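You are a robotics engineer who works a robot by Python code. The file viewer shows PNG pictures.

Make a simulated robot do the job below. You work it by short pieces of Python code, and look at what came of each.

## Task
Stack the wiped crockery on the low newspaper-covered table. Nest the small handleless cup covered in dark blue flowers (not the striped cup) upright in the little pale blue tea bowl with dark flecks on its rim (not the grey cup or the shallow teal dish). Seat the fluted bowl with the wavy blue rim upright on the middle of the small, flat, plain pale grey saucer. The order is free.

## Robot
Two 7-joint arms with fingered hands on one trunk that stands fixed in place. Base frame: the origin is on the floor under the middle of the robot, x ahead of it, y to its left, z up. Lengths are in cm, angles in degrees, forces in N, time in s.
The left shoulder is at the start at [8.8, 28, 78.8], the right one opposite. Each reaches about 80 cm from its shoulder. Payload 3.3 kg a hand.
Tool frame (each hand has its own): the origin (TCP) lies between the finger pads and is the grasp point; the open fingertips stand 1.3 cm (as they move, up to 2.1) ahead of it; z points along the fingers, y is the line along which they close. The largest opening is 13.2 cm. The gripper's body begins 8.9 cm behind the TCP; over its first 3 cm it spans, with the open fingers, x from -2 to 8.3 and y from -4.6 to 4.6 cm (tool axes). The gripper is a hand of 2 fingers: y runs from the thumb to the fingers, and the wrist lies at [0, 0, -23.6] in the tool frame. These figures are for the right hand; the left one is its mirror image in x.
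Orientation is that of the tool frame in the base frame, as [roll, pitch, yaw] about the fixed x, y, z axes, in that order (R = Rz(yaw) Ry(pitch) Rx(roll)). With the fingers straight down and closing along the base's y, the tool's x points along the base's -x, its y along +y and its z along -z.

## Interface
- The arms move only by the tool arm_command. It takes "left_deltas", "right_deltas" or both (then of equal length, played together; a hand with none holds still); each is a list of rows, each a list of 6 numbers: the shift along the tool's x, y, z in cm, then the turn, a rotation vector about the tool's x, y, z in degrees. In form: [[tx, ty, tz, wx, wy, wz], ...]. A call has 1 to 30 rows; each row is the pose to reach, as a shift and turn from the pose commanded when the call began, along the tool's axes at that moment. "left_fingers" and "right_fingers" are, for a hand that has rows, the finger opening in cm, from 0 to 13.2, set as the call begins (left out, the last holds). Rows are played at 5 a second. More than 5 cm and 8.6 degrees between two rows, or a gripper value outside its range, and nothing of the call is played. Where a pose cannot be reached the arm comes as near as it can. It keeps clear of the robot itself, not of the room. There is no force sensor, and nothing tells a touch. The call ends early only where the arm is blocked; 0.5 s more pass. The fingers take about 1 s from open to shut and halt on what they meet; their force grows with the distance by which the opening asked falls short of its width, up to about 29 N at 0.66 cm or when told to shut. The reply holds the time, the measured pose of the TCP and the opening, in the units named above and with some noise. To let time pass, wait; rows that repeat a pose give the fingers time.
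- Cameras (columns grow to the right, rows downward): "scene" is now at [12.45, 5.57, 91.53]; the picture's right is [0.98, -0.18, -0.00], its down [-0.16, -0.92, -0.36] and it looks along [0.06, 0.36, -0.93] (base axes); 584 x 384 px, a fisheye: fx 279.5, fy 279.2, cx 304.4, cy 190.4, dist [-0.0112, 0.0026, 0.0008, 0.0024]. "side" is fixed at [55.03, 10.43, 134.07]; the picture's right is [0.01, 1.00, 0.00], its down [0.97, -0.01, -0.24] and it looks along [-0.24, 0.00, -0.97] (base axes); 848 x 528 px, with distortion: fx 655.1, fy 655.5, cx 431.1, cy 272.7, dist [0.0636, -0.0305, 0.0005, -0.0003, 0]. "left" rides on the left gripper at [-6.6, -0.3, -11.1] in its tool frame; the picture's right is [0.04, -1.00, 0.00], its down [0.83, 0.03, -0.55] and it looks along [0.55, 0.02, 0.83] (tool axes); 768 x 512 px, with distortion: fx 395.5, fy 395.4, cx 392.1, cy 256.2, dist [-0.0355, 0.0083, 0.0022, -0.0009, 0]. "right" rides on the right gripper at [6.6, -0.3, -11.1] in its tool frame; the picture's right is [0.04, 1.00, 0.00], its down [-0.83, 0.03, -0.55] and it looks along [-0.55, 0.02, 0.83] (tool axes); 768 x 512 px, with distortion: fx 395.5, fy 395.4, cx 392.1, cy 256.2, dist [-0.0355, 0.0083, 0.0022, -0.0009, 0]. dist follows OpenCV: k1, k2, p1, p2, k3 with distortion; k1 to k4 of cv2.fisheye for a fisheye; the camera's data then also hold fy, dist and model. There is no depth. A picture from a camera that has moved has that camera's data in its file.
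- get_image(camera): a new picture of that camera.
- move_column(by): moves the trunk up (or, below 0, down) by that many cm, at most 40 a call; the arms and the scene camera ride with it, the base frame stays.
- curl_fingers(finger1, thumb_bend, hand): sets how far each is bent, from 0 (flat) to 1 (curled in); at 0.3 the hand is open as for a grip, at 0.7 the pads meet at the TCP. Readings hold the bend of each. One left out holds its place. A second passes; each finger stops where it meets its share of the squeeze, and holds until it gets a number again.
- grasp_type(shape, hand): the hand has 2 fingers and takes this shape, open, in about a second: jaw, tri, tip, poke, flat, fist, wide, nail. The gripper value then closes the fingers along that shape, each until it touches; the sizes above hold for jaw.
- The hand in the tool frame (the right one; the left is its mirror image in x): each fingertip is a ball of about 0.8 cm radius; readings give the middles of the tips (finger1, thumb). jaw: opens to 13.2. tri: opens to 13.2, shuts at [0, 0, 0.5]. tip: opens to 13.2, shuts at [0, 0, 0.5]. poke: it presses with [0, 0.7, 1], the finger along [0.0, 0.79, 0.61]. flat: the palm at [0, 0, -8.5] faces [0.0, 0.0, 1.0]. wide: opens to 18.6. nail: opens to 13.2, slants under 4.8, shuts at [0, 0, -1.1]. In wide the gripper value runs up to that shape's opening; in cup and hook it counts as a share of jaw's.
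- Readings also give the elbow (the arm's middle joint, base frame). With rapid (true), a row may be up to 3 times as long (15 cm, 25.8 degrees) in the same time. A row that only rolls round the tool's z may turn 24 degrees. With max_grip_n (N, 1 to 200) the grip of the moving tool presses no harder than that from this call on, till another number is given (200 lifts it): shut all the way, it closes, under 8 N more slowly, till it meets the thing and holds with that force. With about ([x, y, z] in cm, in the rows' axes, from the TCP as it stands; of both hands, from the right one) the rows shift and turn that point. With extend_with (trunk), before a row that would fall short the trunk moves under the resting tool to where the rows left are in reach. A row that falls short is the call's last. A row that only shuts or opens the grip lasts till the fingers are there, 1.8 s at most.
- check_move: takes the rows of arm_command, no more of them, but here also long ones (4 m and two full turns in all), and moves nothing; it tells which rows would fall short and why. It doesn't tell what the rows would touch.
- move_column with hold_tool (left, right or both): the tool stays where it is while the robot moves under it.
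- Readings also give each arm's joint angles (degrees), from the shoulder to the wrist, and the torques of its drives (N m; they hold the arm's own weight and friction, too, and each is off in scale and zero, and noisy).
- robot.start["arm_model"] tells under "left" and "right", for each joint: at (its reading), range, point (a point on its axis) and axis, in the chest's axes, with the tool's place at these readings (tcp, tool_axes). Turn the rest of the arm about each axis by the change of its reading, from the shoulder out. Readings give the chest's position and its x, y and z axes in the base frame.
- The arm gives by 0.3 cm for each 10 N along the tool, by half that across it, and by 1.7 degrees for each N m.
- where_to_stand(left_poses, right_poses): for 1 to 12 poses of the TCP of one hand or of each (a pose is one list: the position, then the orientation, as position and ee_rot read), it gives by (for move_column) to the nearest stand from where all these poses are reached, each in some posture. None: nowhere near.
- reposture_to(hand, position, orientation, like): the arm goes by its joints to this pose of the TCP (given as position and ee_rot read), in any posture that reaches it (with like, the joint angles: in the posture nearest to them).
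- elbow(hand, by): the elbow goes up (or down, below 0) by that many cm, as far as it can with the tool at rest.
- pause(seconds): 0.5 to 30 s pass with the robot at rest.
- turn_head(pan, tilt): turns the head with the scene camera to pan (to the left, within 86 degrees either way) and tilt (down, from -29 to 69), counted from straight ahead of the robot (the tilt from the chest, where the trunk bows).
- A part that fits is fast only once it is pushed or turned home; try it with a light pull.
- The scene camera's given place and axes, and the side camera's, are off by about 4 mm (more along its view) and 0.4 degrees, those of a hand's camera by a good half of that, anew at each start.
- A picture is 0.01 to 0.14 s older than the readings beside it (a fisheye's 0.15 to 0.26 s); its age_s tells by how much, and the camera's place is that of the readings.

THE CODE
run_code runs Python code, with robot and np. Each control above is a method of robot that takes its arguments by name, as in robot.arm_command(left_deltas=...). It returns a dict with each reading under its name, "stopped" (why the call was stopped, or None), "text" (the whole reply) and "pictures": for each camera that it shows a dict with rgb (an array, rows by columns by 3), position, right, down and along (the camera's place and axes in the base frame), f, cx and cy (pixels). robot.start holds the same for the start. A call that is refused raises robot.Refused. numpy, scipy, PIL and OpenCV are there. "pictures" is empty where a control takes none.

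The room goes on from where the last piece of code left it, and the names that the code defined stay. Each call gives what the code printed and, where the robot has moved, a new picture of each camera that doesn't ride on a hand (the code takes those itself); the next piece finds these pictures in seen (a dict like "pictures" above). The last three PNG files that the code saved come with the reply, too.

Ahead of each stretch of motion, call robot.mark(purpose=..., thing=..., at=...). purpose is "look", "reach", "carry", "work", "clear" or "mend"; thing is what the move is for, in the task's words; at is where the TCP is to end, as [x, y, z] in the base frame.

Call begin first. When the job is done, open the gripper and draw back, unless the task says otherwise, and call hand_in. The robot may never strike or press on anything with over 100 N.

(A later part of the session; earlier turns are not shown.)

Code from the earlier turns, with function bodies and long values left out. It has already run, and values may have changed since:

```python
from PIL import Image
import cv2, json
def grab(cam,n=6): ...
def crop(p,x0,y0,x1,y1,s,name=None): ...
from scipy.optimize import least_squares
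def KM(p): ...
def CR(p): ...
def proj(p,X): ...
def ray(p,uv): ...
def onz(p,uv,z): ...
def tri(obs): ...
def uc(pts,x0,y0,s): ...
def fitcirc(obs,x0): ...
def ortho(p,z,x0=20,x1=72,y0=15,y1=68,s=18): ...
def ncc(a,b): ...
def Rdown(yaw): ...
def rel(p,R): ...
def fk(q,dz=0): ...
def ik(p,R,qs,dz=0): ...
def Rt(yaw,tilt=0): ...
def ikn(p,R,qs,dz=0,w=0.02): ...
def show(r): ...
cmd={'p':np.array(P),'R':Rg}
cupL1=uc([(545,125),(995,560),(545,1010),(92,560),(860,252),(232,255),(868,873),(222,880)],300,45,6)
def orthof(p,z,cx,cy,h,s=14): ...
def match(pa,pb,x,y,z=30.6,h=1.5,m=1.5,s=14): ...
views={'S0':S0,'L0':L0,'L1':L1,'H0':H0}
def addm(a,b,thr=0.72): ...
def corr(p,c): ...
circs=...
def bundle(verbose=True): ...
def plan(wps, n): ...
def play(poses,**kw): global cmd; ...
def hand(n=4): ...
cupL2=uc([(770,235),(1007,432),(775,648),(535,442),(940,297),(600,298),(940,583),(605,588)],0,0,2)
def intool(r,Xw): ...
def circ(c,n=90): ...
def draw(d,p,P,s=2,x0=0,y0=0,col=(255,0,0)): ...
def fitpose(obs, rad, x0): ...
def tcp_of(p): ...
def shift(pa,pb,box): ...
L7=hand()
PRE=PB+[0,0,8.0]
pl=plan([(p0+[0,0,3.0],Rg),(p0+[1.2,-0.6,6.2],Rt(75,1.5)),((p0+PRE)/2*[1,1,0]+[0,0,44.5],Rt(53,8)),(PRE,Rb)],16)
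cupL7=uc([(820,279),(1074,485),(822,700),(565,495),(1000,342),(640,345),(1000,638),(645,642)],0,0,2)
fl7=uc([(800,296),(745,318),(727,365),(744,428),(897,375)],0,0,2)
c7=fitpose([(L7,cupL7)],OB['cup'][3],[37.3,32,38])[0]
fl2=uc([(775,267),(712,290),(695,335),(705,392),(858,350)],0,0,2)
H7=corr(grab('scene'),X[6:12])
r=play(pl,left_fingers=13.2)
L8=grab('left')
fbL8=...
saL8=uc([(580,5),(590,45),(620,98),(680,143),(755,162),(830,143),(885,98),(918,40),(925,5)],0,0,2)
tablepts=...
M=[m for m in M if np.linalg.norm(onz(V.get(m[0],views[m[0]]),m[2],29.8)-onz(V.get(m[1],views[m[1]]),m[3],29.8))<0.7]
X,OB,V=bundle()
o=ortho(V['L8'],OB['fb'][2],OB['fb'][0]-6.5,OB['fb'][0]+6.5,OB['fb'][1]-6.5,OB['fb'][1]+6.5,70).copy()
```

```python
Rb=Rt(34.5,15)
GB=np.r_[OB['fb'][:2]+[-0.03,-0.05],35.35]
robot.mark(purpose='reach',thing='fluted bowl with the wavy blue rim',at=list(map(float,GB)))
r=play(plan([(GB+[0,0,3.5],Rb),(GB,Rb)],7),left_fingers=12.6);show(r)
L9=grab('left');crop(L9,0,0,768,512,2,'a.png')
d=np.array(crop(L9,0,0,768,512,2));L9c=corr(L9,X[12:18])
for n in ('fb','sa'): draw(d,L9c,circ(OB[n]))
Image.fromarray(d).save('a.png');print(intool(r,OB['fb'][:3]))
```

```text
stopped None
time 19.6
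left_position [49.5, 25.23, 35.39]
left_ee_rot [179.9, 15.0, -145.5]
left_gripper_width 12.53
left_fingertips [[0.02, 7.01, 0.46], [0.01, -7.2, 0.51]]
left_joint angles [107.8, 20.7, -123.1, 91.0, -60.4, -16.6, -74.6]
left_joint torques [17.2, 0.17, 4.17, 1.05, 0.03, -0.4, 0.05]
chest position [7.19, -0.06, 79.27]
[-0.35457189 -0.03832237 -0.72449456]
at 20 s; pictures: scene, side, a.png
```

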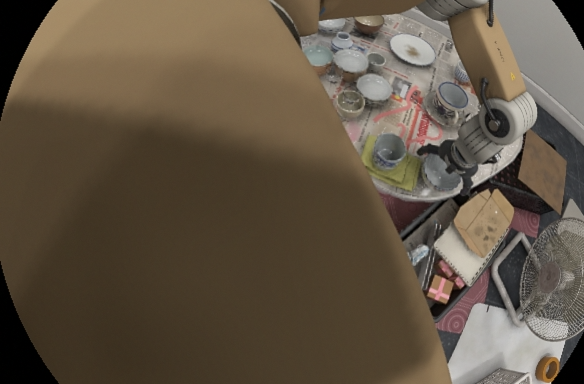

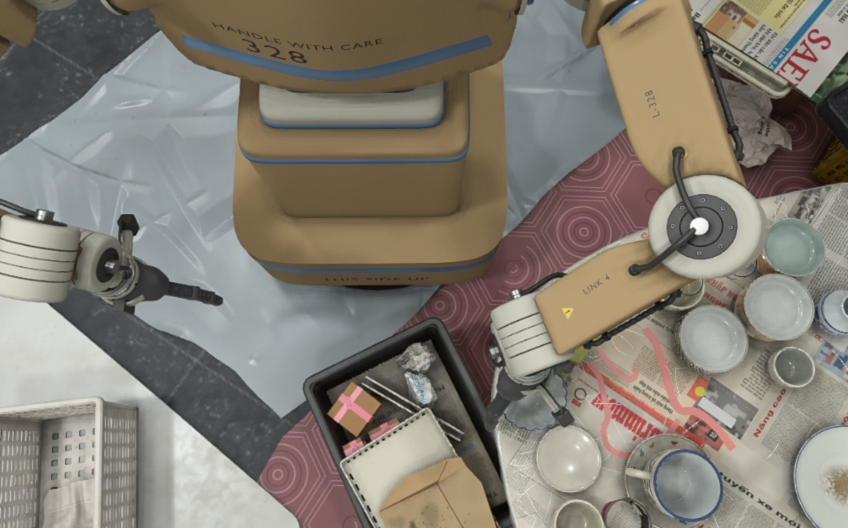

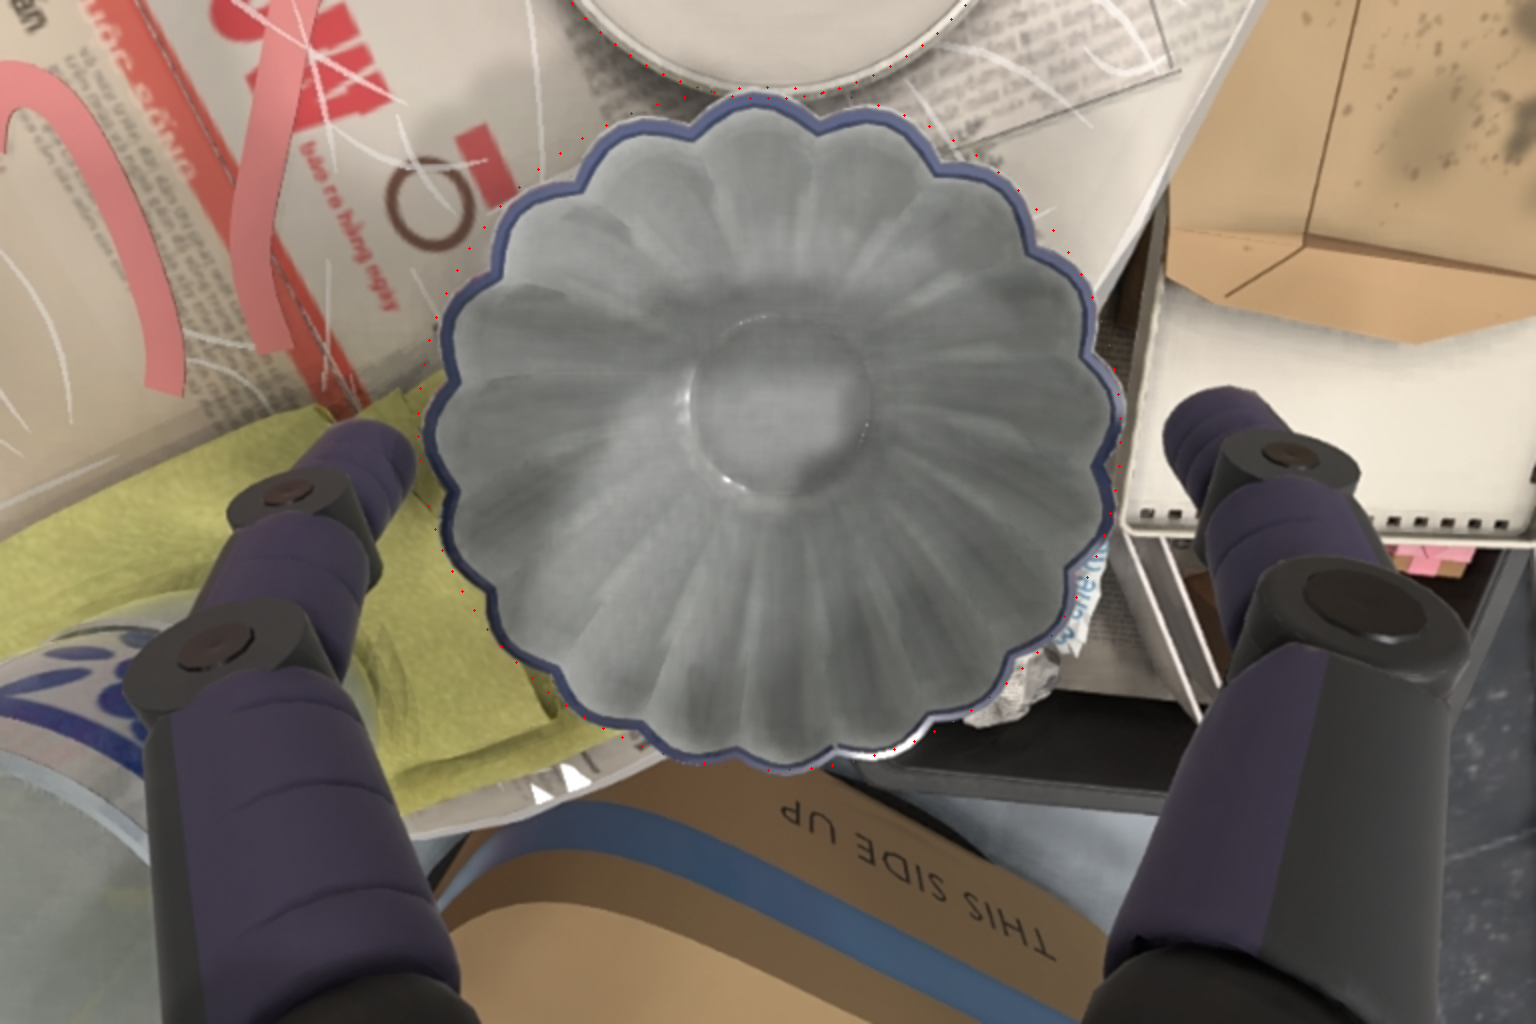

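```python
r=play([(cmd['p'],cmd['R'])],left_fingers=0,max_grip_n=10);show(r);rB=r
L10=hand();crop(L10,0,0,768,512,2,'a.png')
print(shift(L9,L10,(340,35,440,80)),shift(L9,L10,(350,365,450,392)))
```

```text
stopped None
time 21.7
left_position [49.53, 25.24, 35.35]
left_ee_rot [179.9, 15.0, -145.5]
left_gripper_width 9.27
left_fingertips [[0.04, 5.3, 0.46], [-0.02, -5.39, 0.57]]
left_joint angles [107.8, 20.7, -123.1, 90.9, -60.3, -16.6, -74.7]
left_joint torques [17.56, -0.25, 4.39, 1.0, 0.07, -0.37, 0.04]
chest position [7.18, -0.06, 79.27]
(0.93, 3, 1) (0.96, 4, 1)
at 22 s; pictures: scene, side, a.png
```

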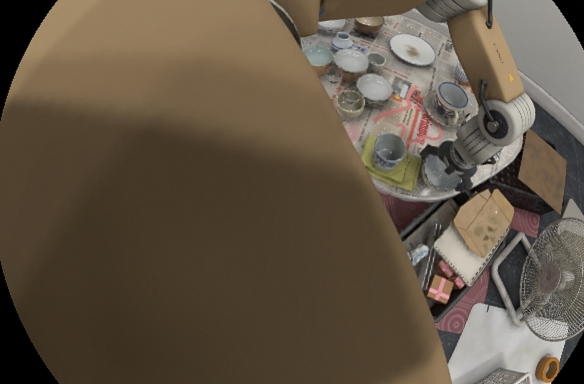

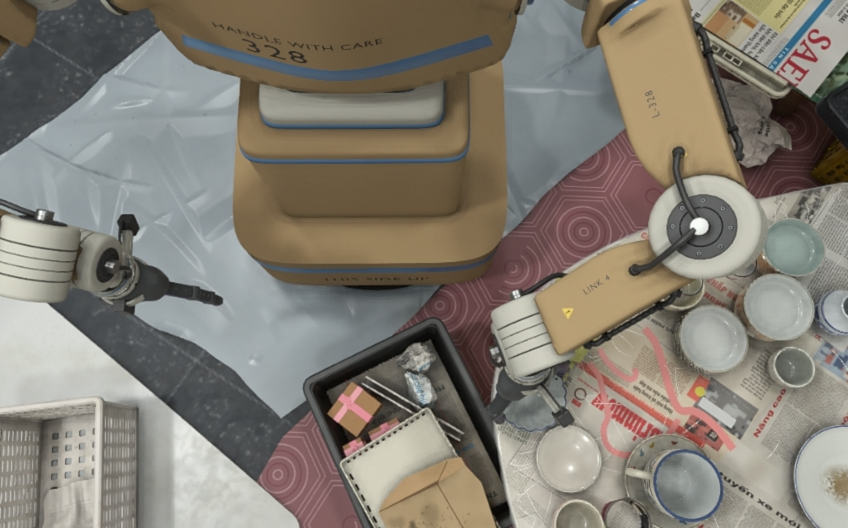

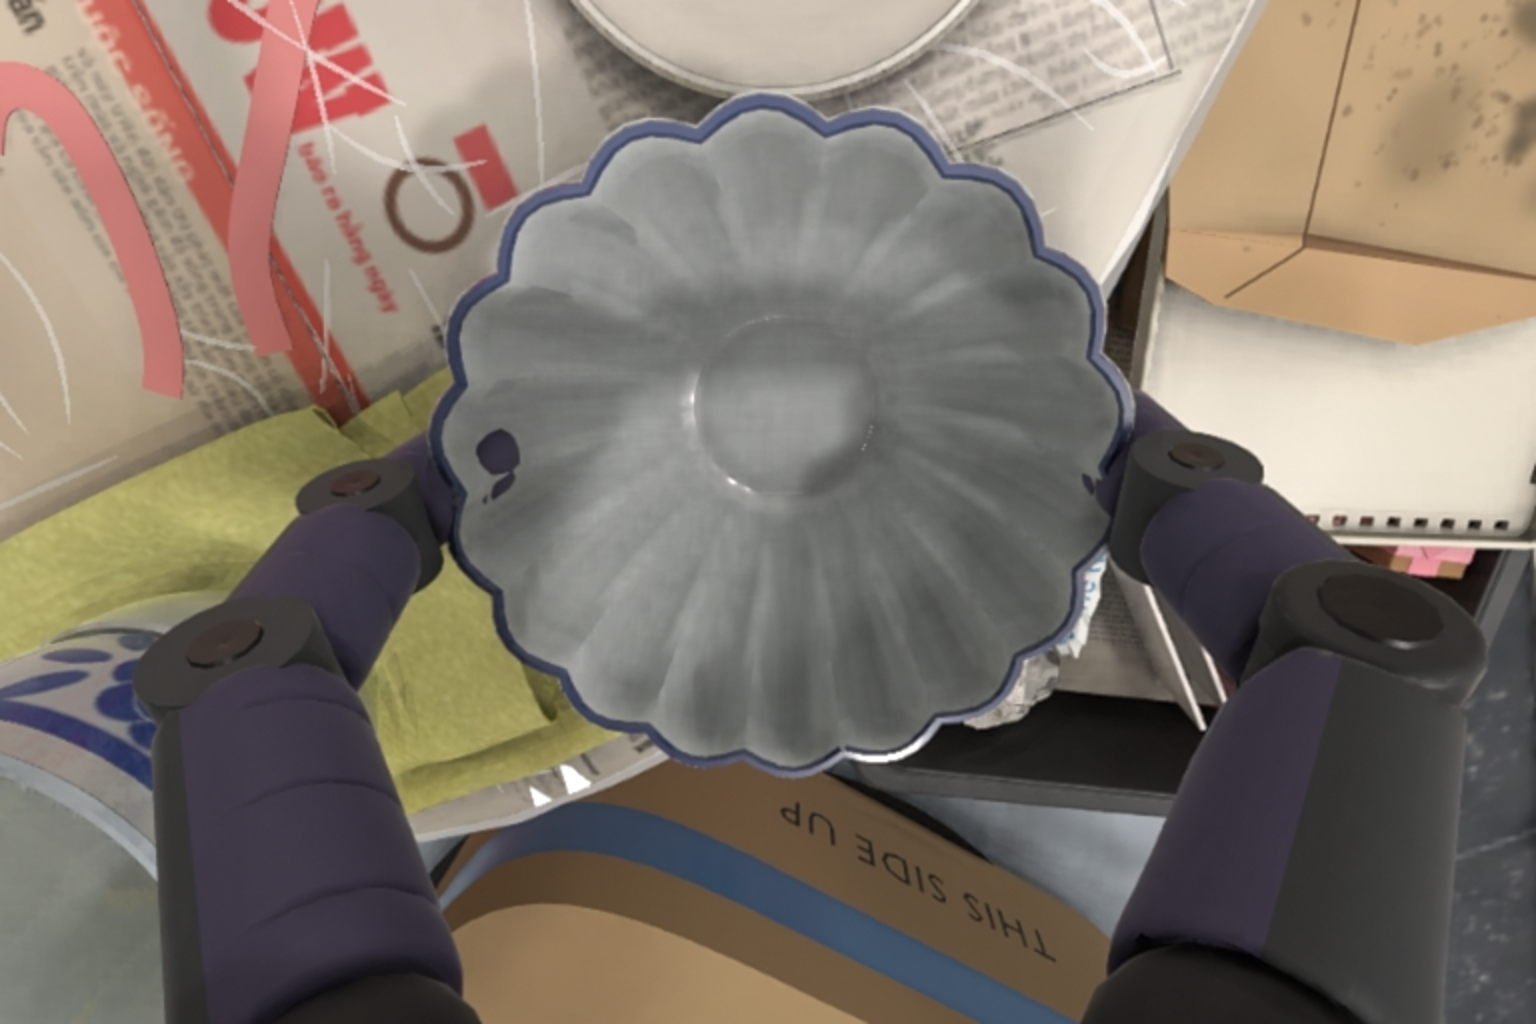

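```python
bc=OB['fb'][:2]+[0.06,-0.09];D=OB['sa'][:2]-bc;p0=cmd['p'].copy();zpick=p0[2]
TB=p0+np.r_[D,2.1];print(TB)
robot.mark(purpose='carry',thing='fluted bowl with the wavy blue rim',at=list(map(float,TB)))
r=play(plan([(p0+[0.1,0.05,1.8],Rb),(p0+np.r_[D*0.2,3.2],Rb),(p0+np.r_[D*0.7,3.3],Rb),(TB,Rb)],12));show(r);rB2=r
L11=grab('left');S11=grab('side');H11=grab('scene')
print(shift(L10,L11,(340,50,440,80)),shift(L10,L11,(350,360,450,385)),shift(L10,L11,(340,150,445,255)))
crop(L11,0,0,768,512,2,'a.png');crop(H11,410,105,510,195,10,'b.png');crop(S11,500,400,640,528,8,'c.png')
```

```text
[58.64720916 31.18841337 37.45      ]
stopped None
time 24.4
left_position [58.71, 31.23, 37.46]
left_ee_rot [179.9, 14.9, -145.5]
left_gripper_width 9.1
left_fingertips [[-0.07, 5.4, 0.54], [-0.02, -5.32, 0.54]]
left_joint angles [107.8, 20.5, -122.3, 63.6, -57.3, -2.3, -98.2]
left_joint torques [20.05, 0.18, 3.88, -0.19, 0.16, -0.46, 0.09]
chest position [7.23, -0.13, 79.38]
(0.69, -1, 0) (0.62, -1, 1) (0.66, 0, -16)
at 24 s; pictures: scene, side, a.png, b.png, c.png
```

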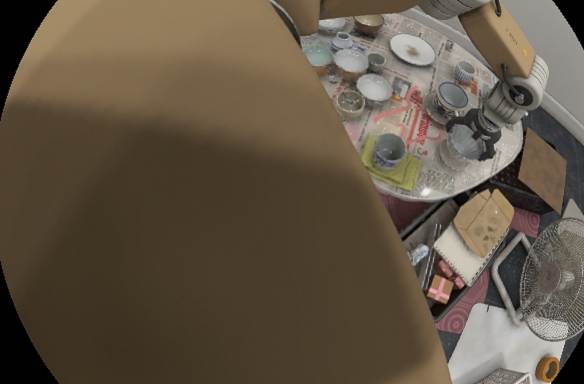

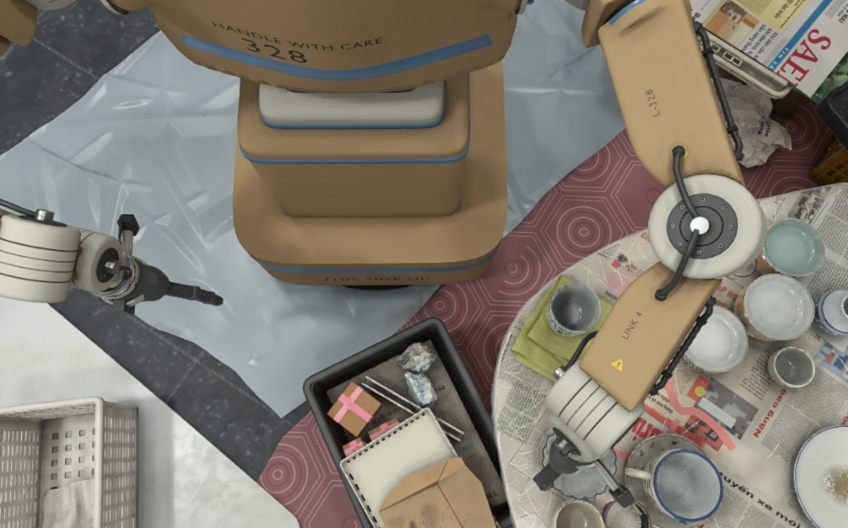

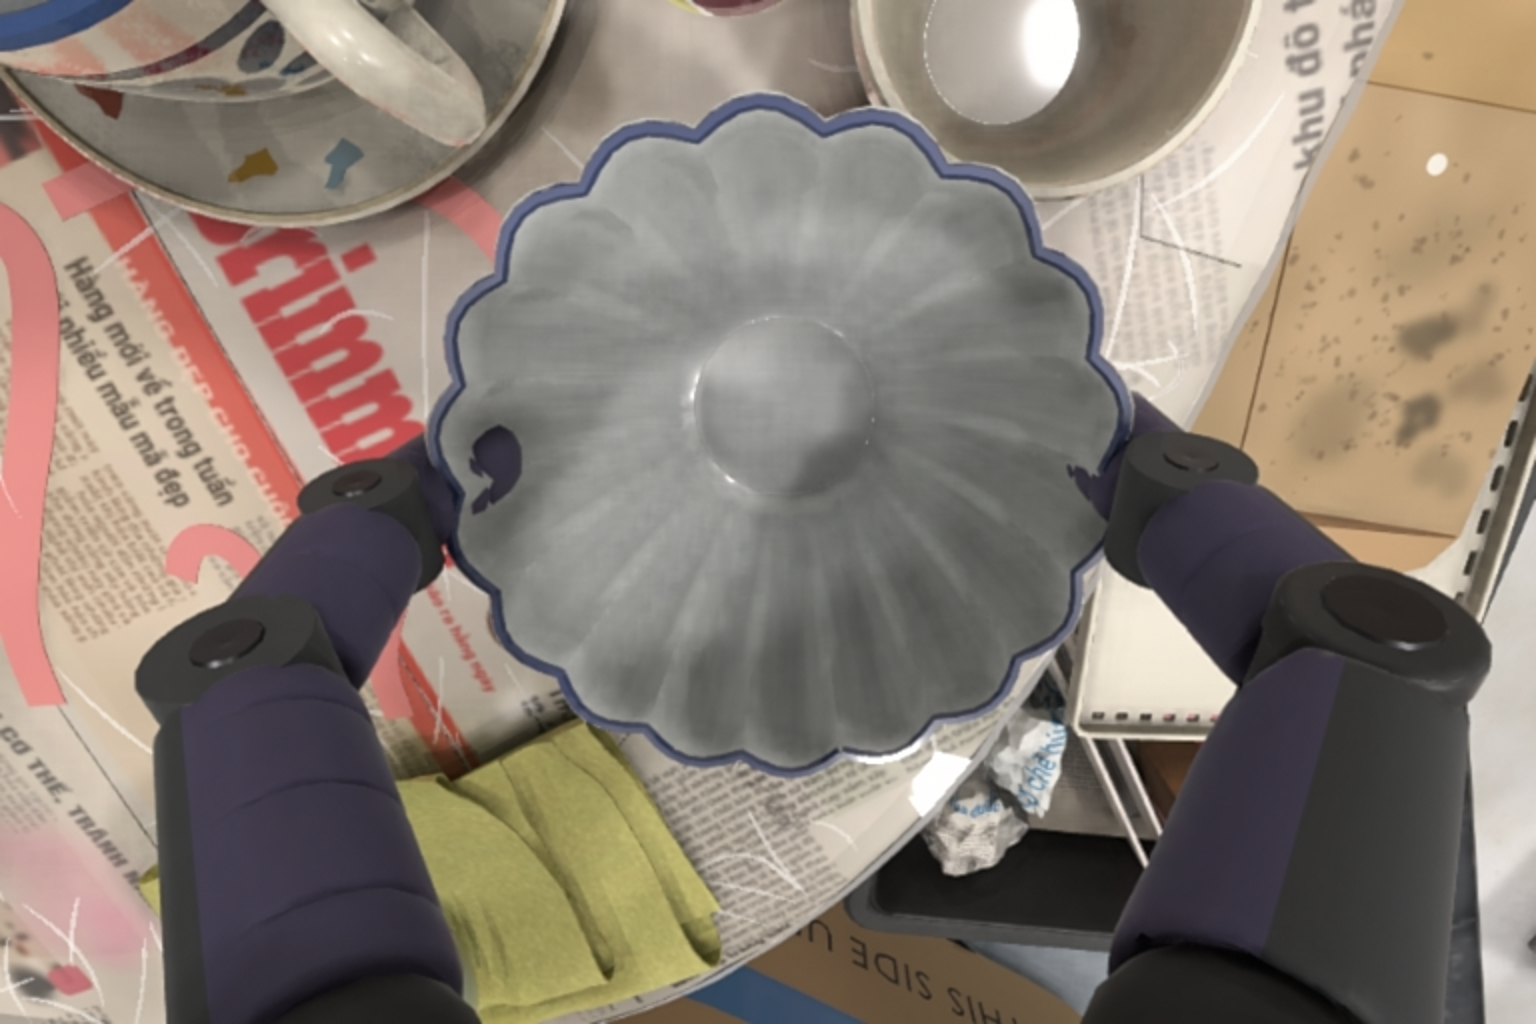

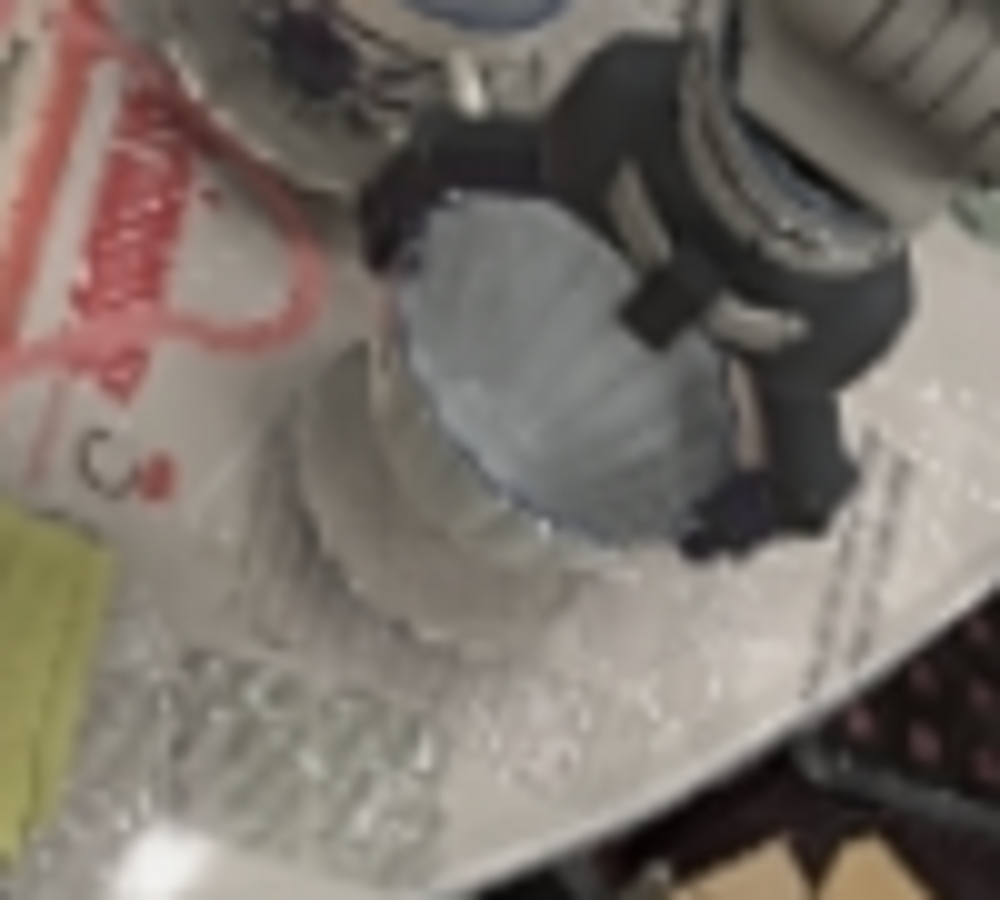

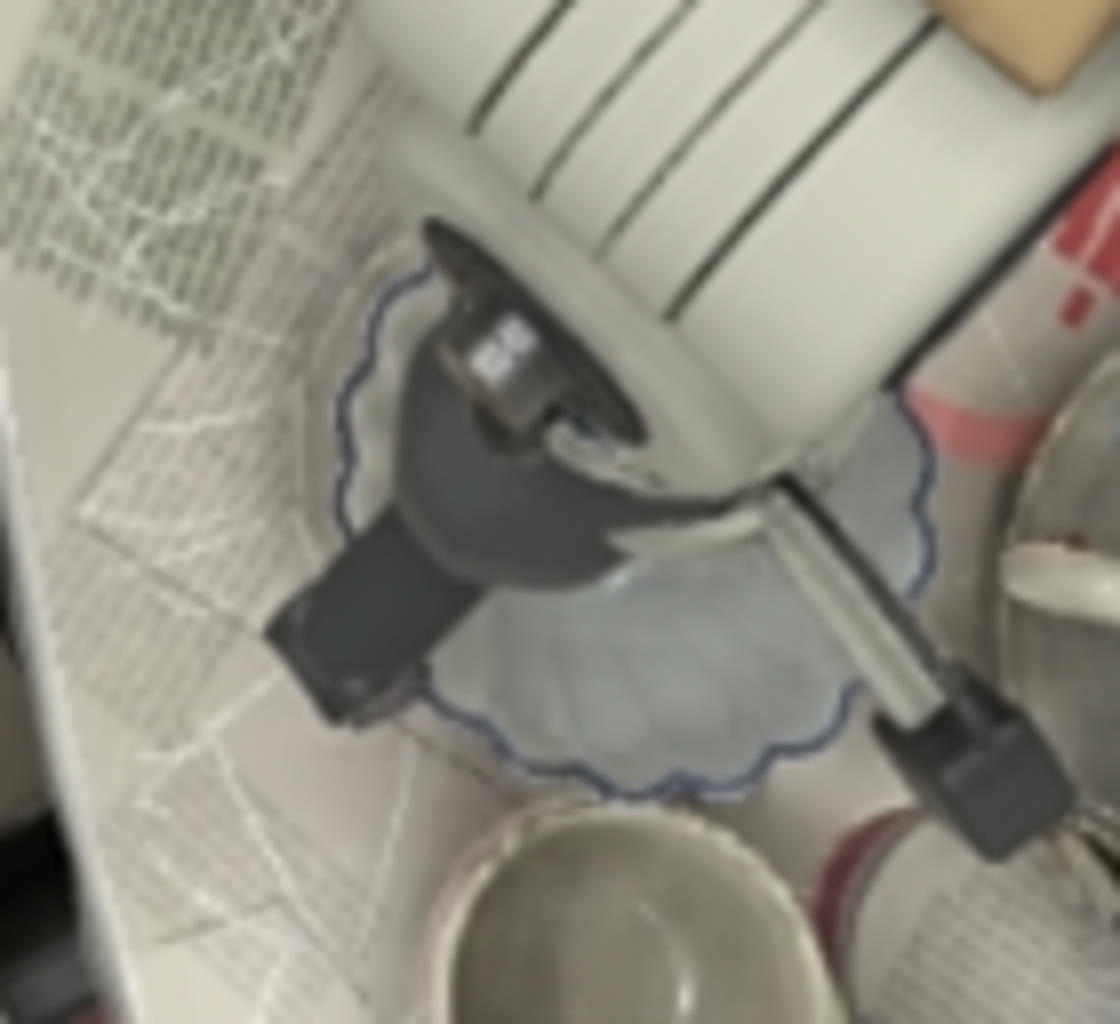

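```python
S11c=corr(S11,X[:6]);L11c=corr(L11,X[12:18])
fbS11=uc([(378,305),(337,410),(336,505),(445,715),(530,775),(630,802),(730,795),(825,750),(935,560),(932,455)],500,400,8)
zz=OB['fb'][2]+2.1
print('bowl side',least_squares(lambda x:np.linalg.norm(onz(S11c,fbS11,zz)[:,:2]-x[:2],axis=1)-x[2],[58,31,5]).x.round(2))
fbL11=uc([(765,92),(890,108),(1005,172),(1087,270),(1133,405),(1060,640),(990,708),(895,755),(790,778),(690,763),(600,720),(520,655),(425,440),(450,320),(515,205),(630,124)],0,0,2)
print('bowl hand',fitpose([(L11c,fbL11)],5.26,[58,31,38]),'saucer',OB['sa'].round(2))
redL=uc([(852,20),(868,95),(1060,197),(1130,178),(1200,120),(1250,45),(1260,5)],0,0,2)
redS=uc([(630,805),(520,835),(450,930),(760,860),(820,950),(440,1000)],500,400,8)
redH=uc([(735,172),(660,235),(700,330),(780,365),(838,310),(800,215)],400,115,9)
red=fitcirc([(L11c,redL),(S11c,redS),(V['H0'],redH)],[68,32,35,3.5]);print('red',red,'centre distance',np.linalg.norm(red[0][:2]-OB['sa'][:2]))
# bowl profile from its outline in the scene picture
H11c=corr(H11,X[6:12]);sil=uc([(372,400),(400,490),(450,550),(520,575)],410,105,10)
for dz in (1,1.5,2,3,4): print(dz,np.linalg.norm(onz(H11c,sil,zz-dz)[:,:2]-OB['sa'][:2],axis=1).min().round(2))
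```

```text
bowl side [58.76 31.19  5.25]
bowl hand (array([58.77, 31.26, 38.28]), array([-0.2,  1.2]), np.float64(0.081)) saucer [58.74 31.15 31.15  4.85]
red (array([67.85, 31.42, 34.2 ,  3.54]), np.float64(0.19)) centre distance 9.116836964923843
1 5.85
1.5 5.48
2 5.12
3 4.45
4 3.87
at 24 s; pictures: none, as the robot has not moved
```

```python
T4=cmd['p']+[-0.02,-0.06,0];T4[2]=zpick+0.4
robot.mark(purpose='carry',thing='fluted bowl with the wavy blue rim',at=list(map(float,T4)))
r=play(plan([(T4,Rb)],6));show(r)
q=np.array(r['left_joint angles']);J=np.array([(fk(q+np.eye(7)[i]*0.1)[0]-fk(q)[0])/np.radians(0.1)/100 for i in range(7)]);print('Nm per N up',(-J[:,2]).round(3))
L12=grab('left');H12=grab('scene')
print(shift(L11,L12,(350,55,420,75)),shift(L11,L12,(365,368,425,382)),shift(L11,L12,(222,180,240,260)),shift(L11,L12,(535,160,555,230)))
crop(L12,0,0,768,512,2,'a.png');crop(H12,410,105,510,195,10,'b.png')
```

```text
stopped None
time 25.9
left_position [58.57, 31.21, 35.77]
left_ee_rot [180.0, 15.0, -145.5]
left_gripper_width 9.1
left_fingertips [[-0.07, 5.4, 0.54], [-0.02, -5.32, 0.54]]
left_joint angles [105.5, 19.6, -122.8, 61.5, -55.4, -2.6, -98.7]
left_joint torques [19.94, 0.44, 3.71, -0.14, 0.06, -0.44, 0.07]
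chest position [7.22, -0.13, 79.38]
Nm per N up [-0.497 -0.002 -0.138  0.1   -0.013  0.061  0.   ]
(1.0, 0, 0) (0.94, 0, 1) (1.0, 0, 0) (0.99, 0, 0)
at 26 s; pictures: scene, side, a.png, b.png
```

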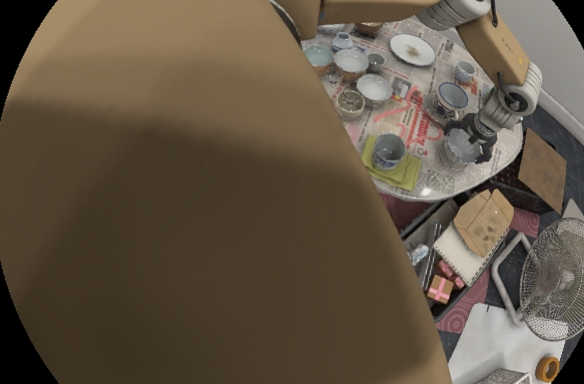

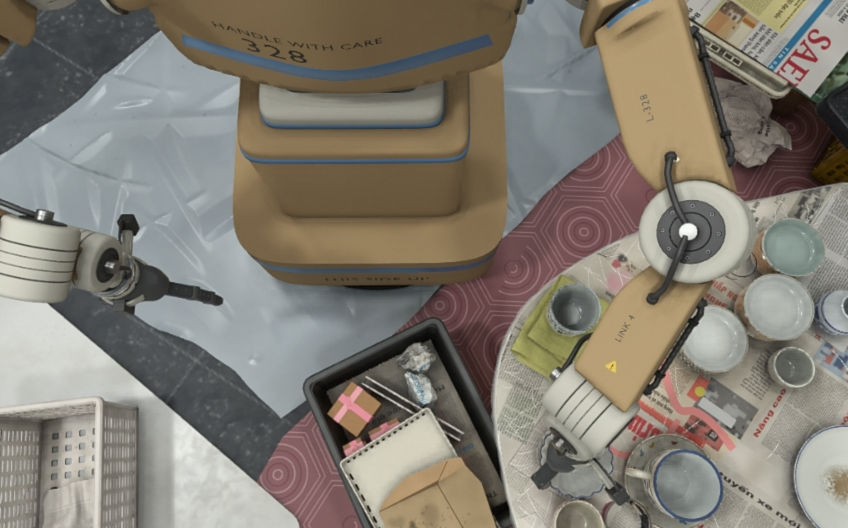

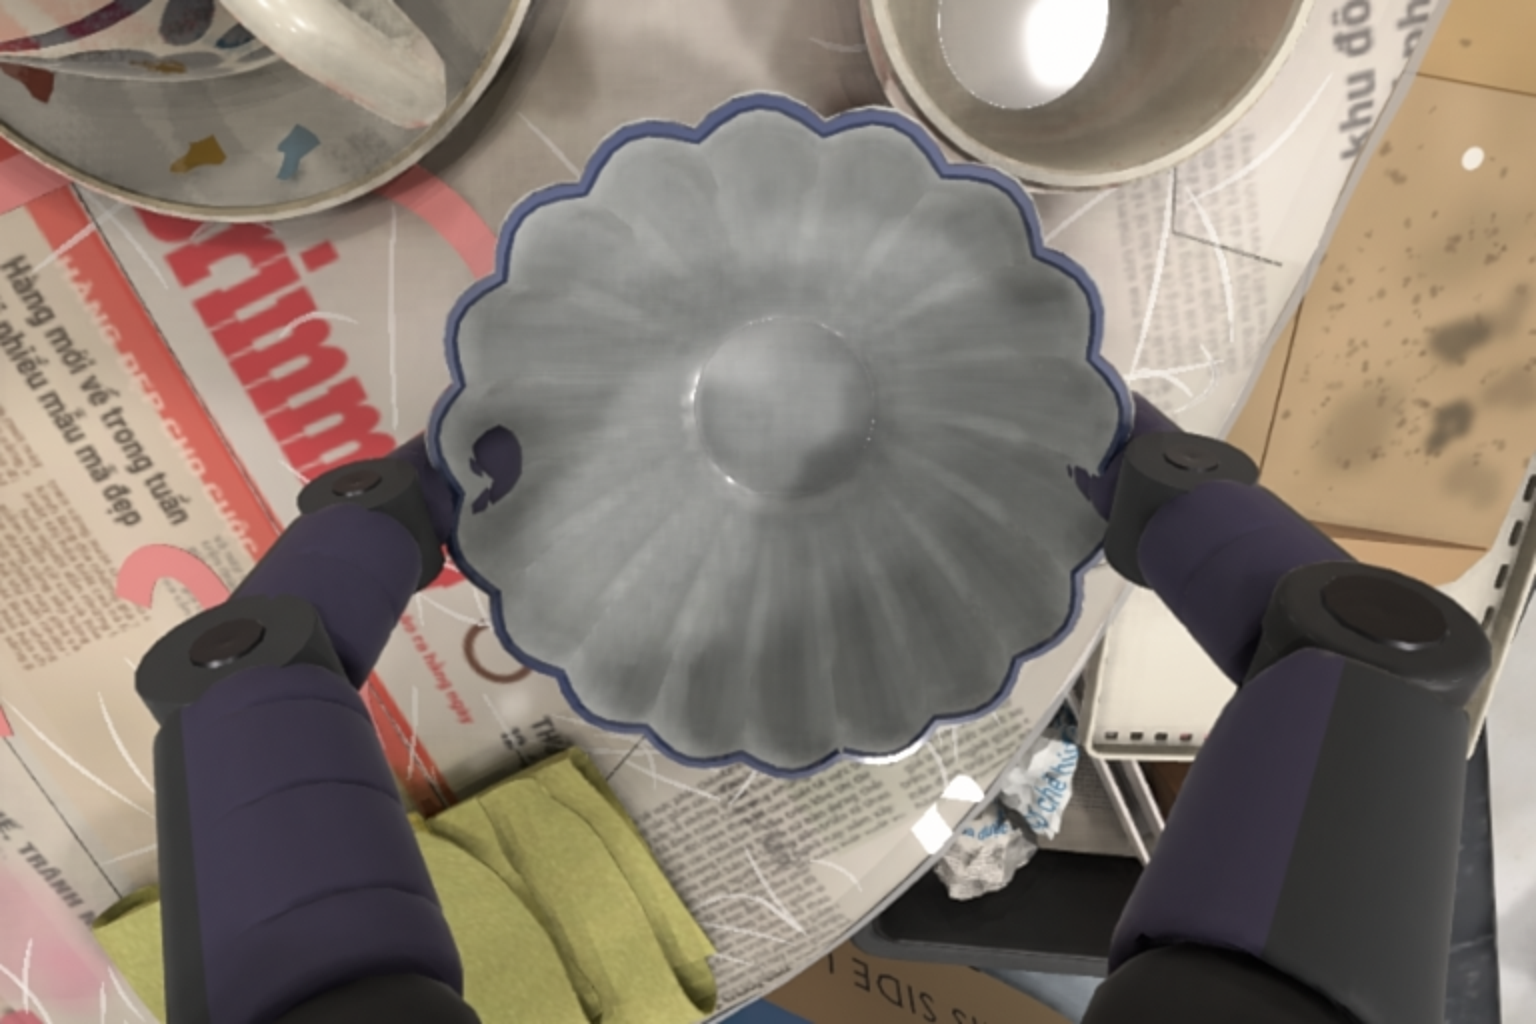

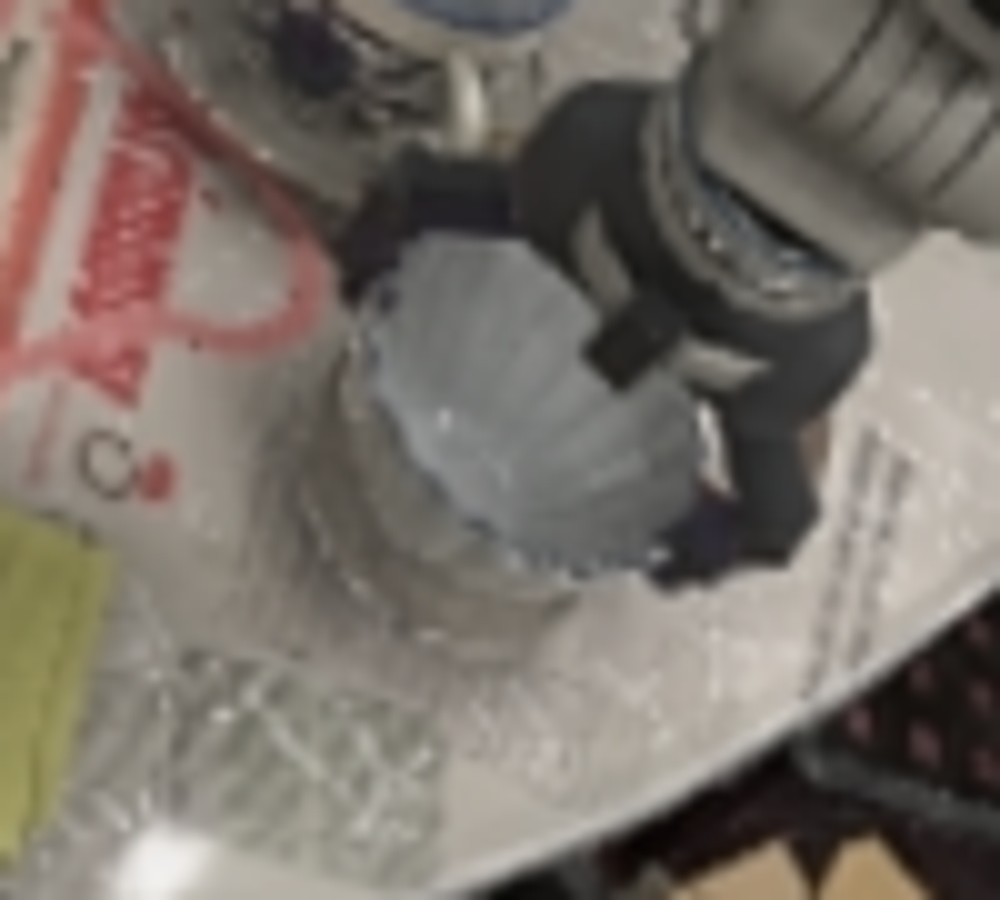

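```python
T5=cmd['p']+[0,0,-0.33]
robot.mark(purpose='carry',thing='fluted bowl with the wavy blue rim',at=list(map(float,T5)))
r=play(plan([(T5,Rb)],2));show(r)
L13=grab('left')
print(shift(L12,L13,(350,55,420,75)),shift(L12,L13,(365,368,425,382)),shift(L12,L13,(222,180,240,260)),shift(L12,L13,(535,160,555,230)),'bg',shift(L12,L13,(30,130,130,260)))
print(tcp_of(L12)[0],tcp_of(L13)[0])
```

```text
stopped None
time 26.6
left_position [58.56, 31.21, 35.64]
left_ee_rot [179.9, 15.1, -145.5]
left_gripper_width 9.08
left_fingertips [[0.05, 5.33, 0.5], [-0.02, -5.32, 0.54]]
left_joint angles [105.3, 19.3, -122.9, 60.8, -55.3, -2.5, -98.9]
left_joint torques [16.03, -0.51, 3.0, 0.07, 0.12, -0.16, 0.08]
chest position [7.2, -0.14, 79.39]
(0.99, -1, 0) (0.96, -1, 2) (0.97, -2, 1) (0.97, 0, 1) bg (0.99, -2, 1)
[58.83802859 31.12176265 35.54294468] [58.84730445 31.07276951 35.55403911]
at 27 s; pictures: scene, side
```

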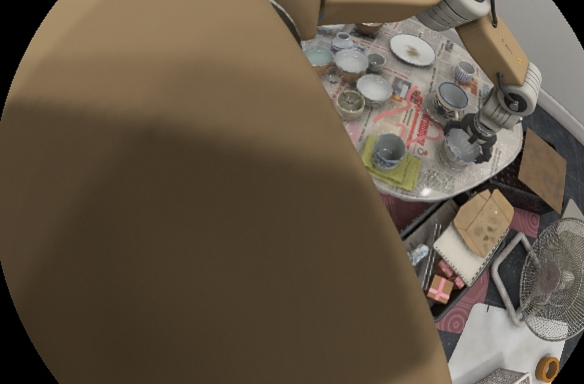

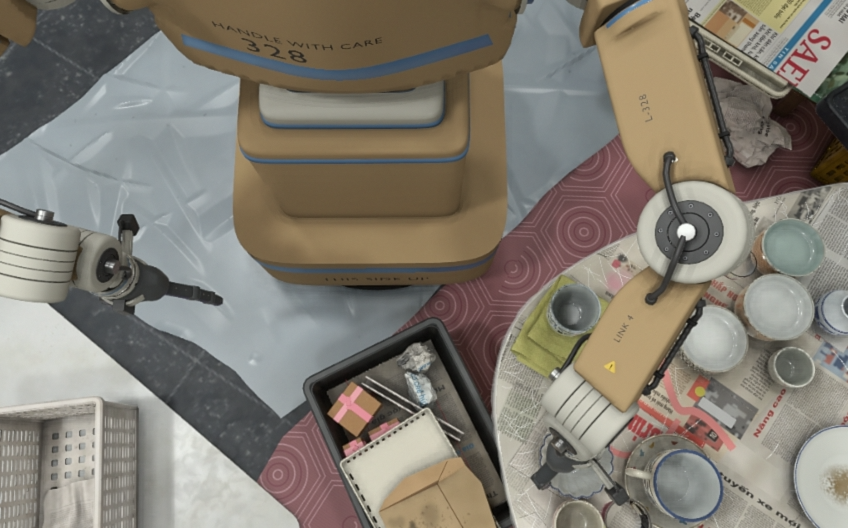

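```python
END=np.array([50.0,25.5,50.0])
robot.mark(purpose='clear',thing='fluted bowl with the wavy blue rim',at=list(map(float,END)))
r=play([(cmd['p'],cmd['R'])],left_fingers=13.2);show(r)
L14=grab('left');crop(L14,0,0,768,512,2,'a.png')
p0=cmd['p'].copy()
pl=plan([(p0+[-0.3,-0.2,4.0],Rb),(p0+[-2.2,-1.5,8.5],Rb),(END,Rb)],11)
print(robot.check_move(left_deltas=[rel(p,R) for p,R in pl])['text'])
if r['left_gripper_width']>12.8:
    r=play(pl);show(r)
L15=grab('left');S15=grab('side');H15=grab('scene')
crop(L15,0,0,768,512,2,'a.png');crop(H15,355,105,505,205,8,'b.png');crop(S15,500,400,640,528,8,'c.png')
```

```text
stopped None
time 27.9
left_position [58.66, 31.14, 35.29]
left_ee_rot [180.0, 15.0, -145.5]
left_gripper_width 13.19
left_fingertips [[0.04, 7.38, 0.47], [0.03, -7.39, 0.56]]
left_joint angles [105.0, 19.3, -123.0, 60.7, -55.0, -2.6, -99.0]
left_joint torques [19.08, -0.02, 3.57, -0.3, 0.1, -0.33, 0.04]
chest position [7.22, -0.13, 79.38]
every row is in reach
left fingertips at the last pose, as now bent (base frame): [[45.9, 31.7, 49.5], [54.3, 19.5, 49.5]]
stopped None
time 30.6
left_position [49.96, 25.4, 49.93]
left_ee_rot [180.0, 15.1, -145.5]
left_gripper_width 13.19
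left_fingertips [[0.04, 7.38, 0.47], [-0.03, -7.48, 0.47]]
left_joint angles [128.5, 24.3, -118.8, 103.8, -71.7, -1.7, -68.2]
left_joint torques [15.91, -0.38, 4.56, -0.36, -0.05, -0.24, 0.0]
chest position [6.97, -0.01, 79.69]
at 31 s; pictures: scene, side, a.png, b.png, c.png
```

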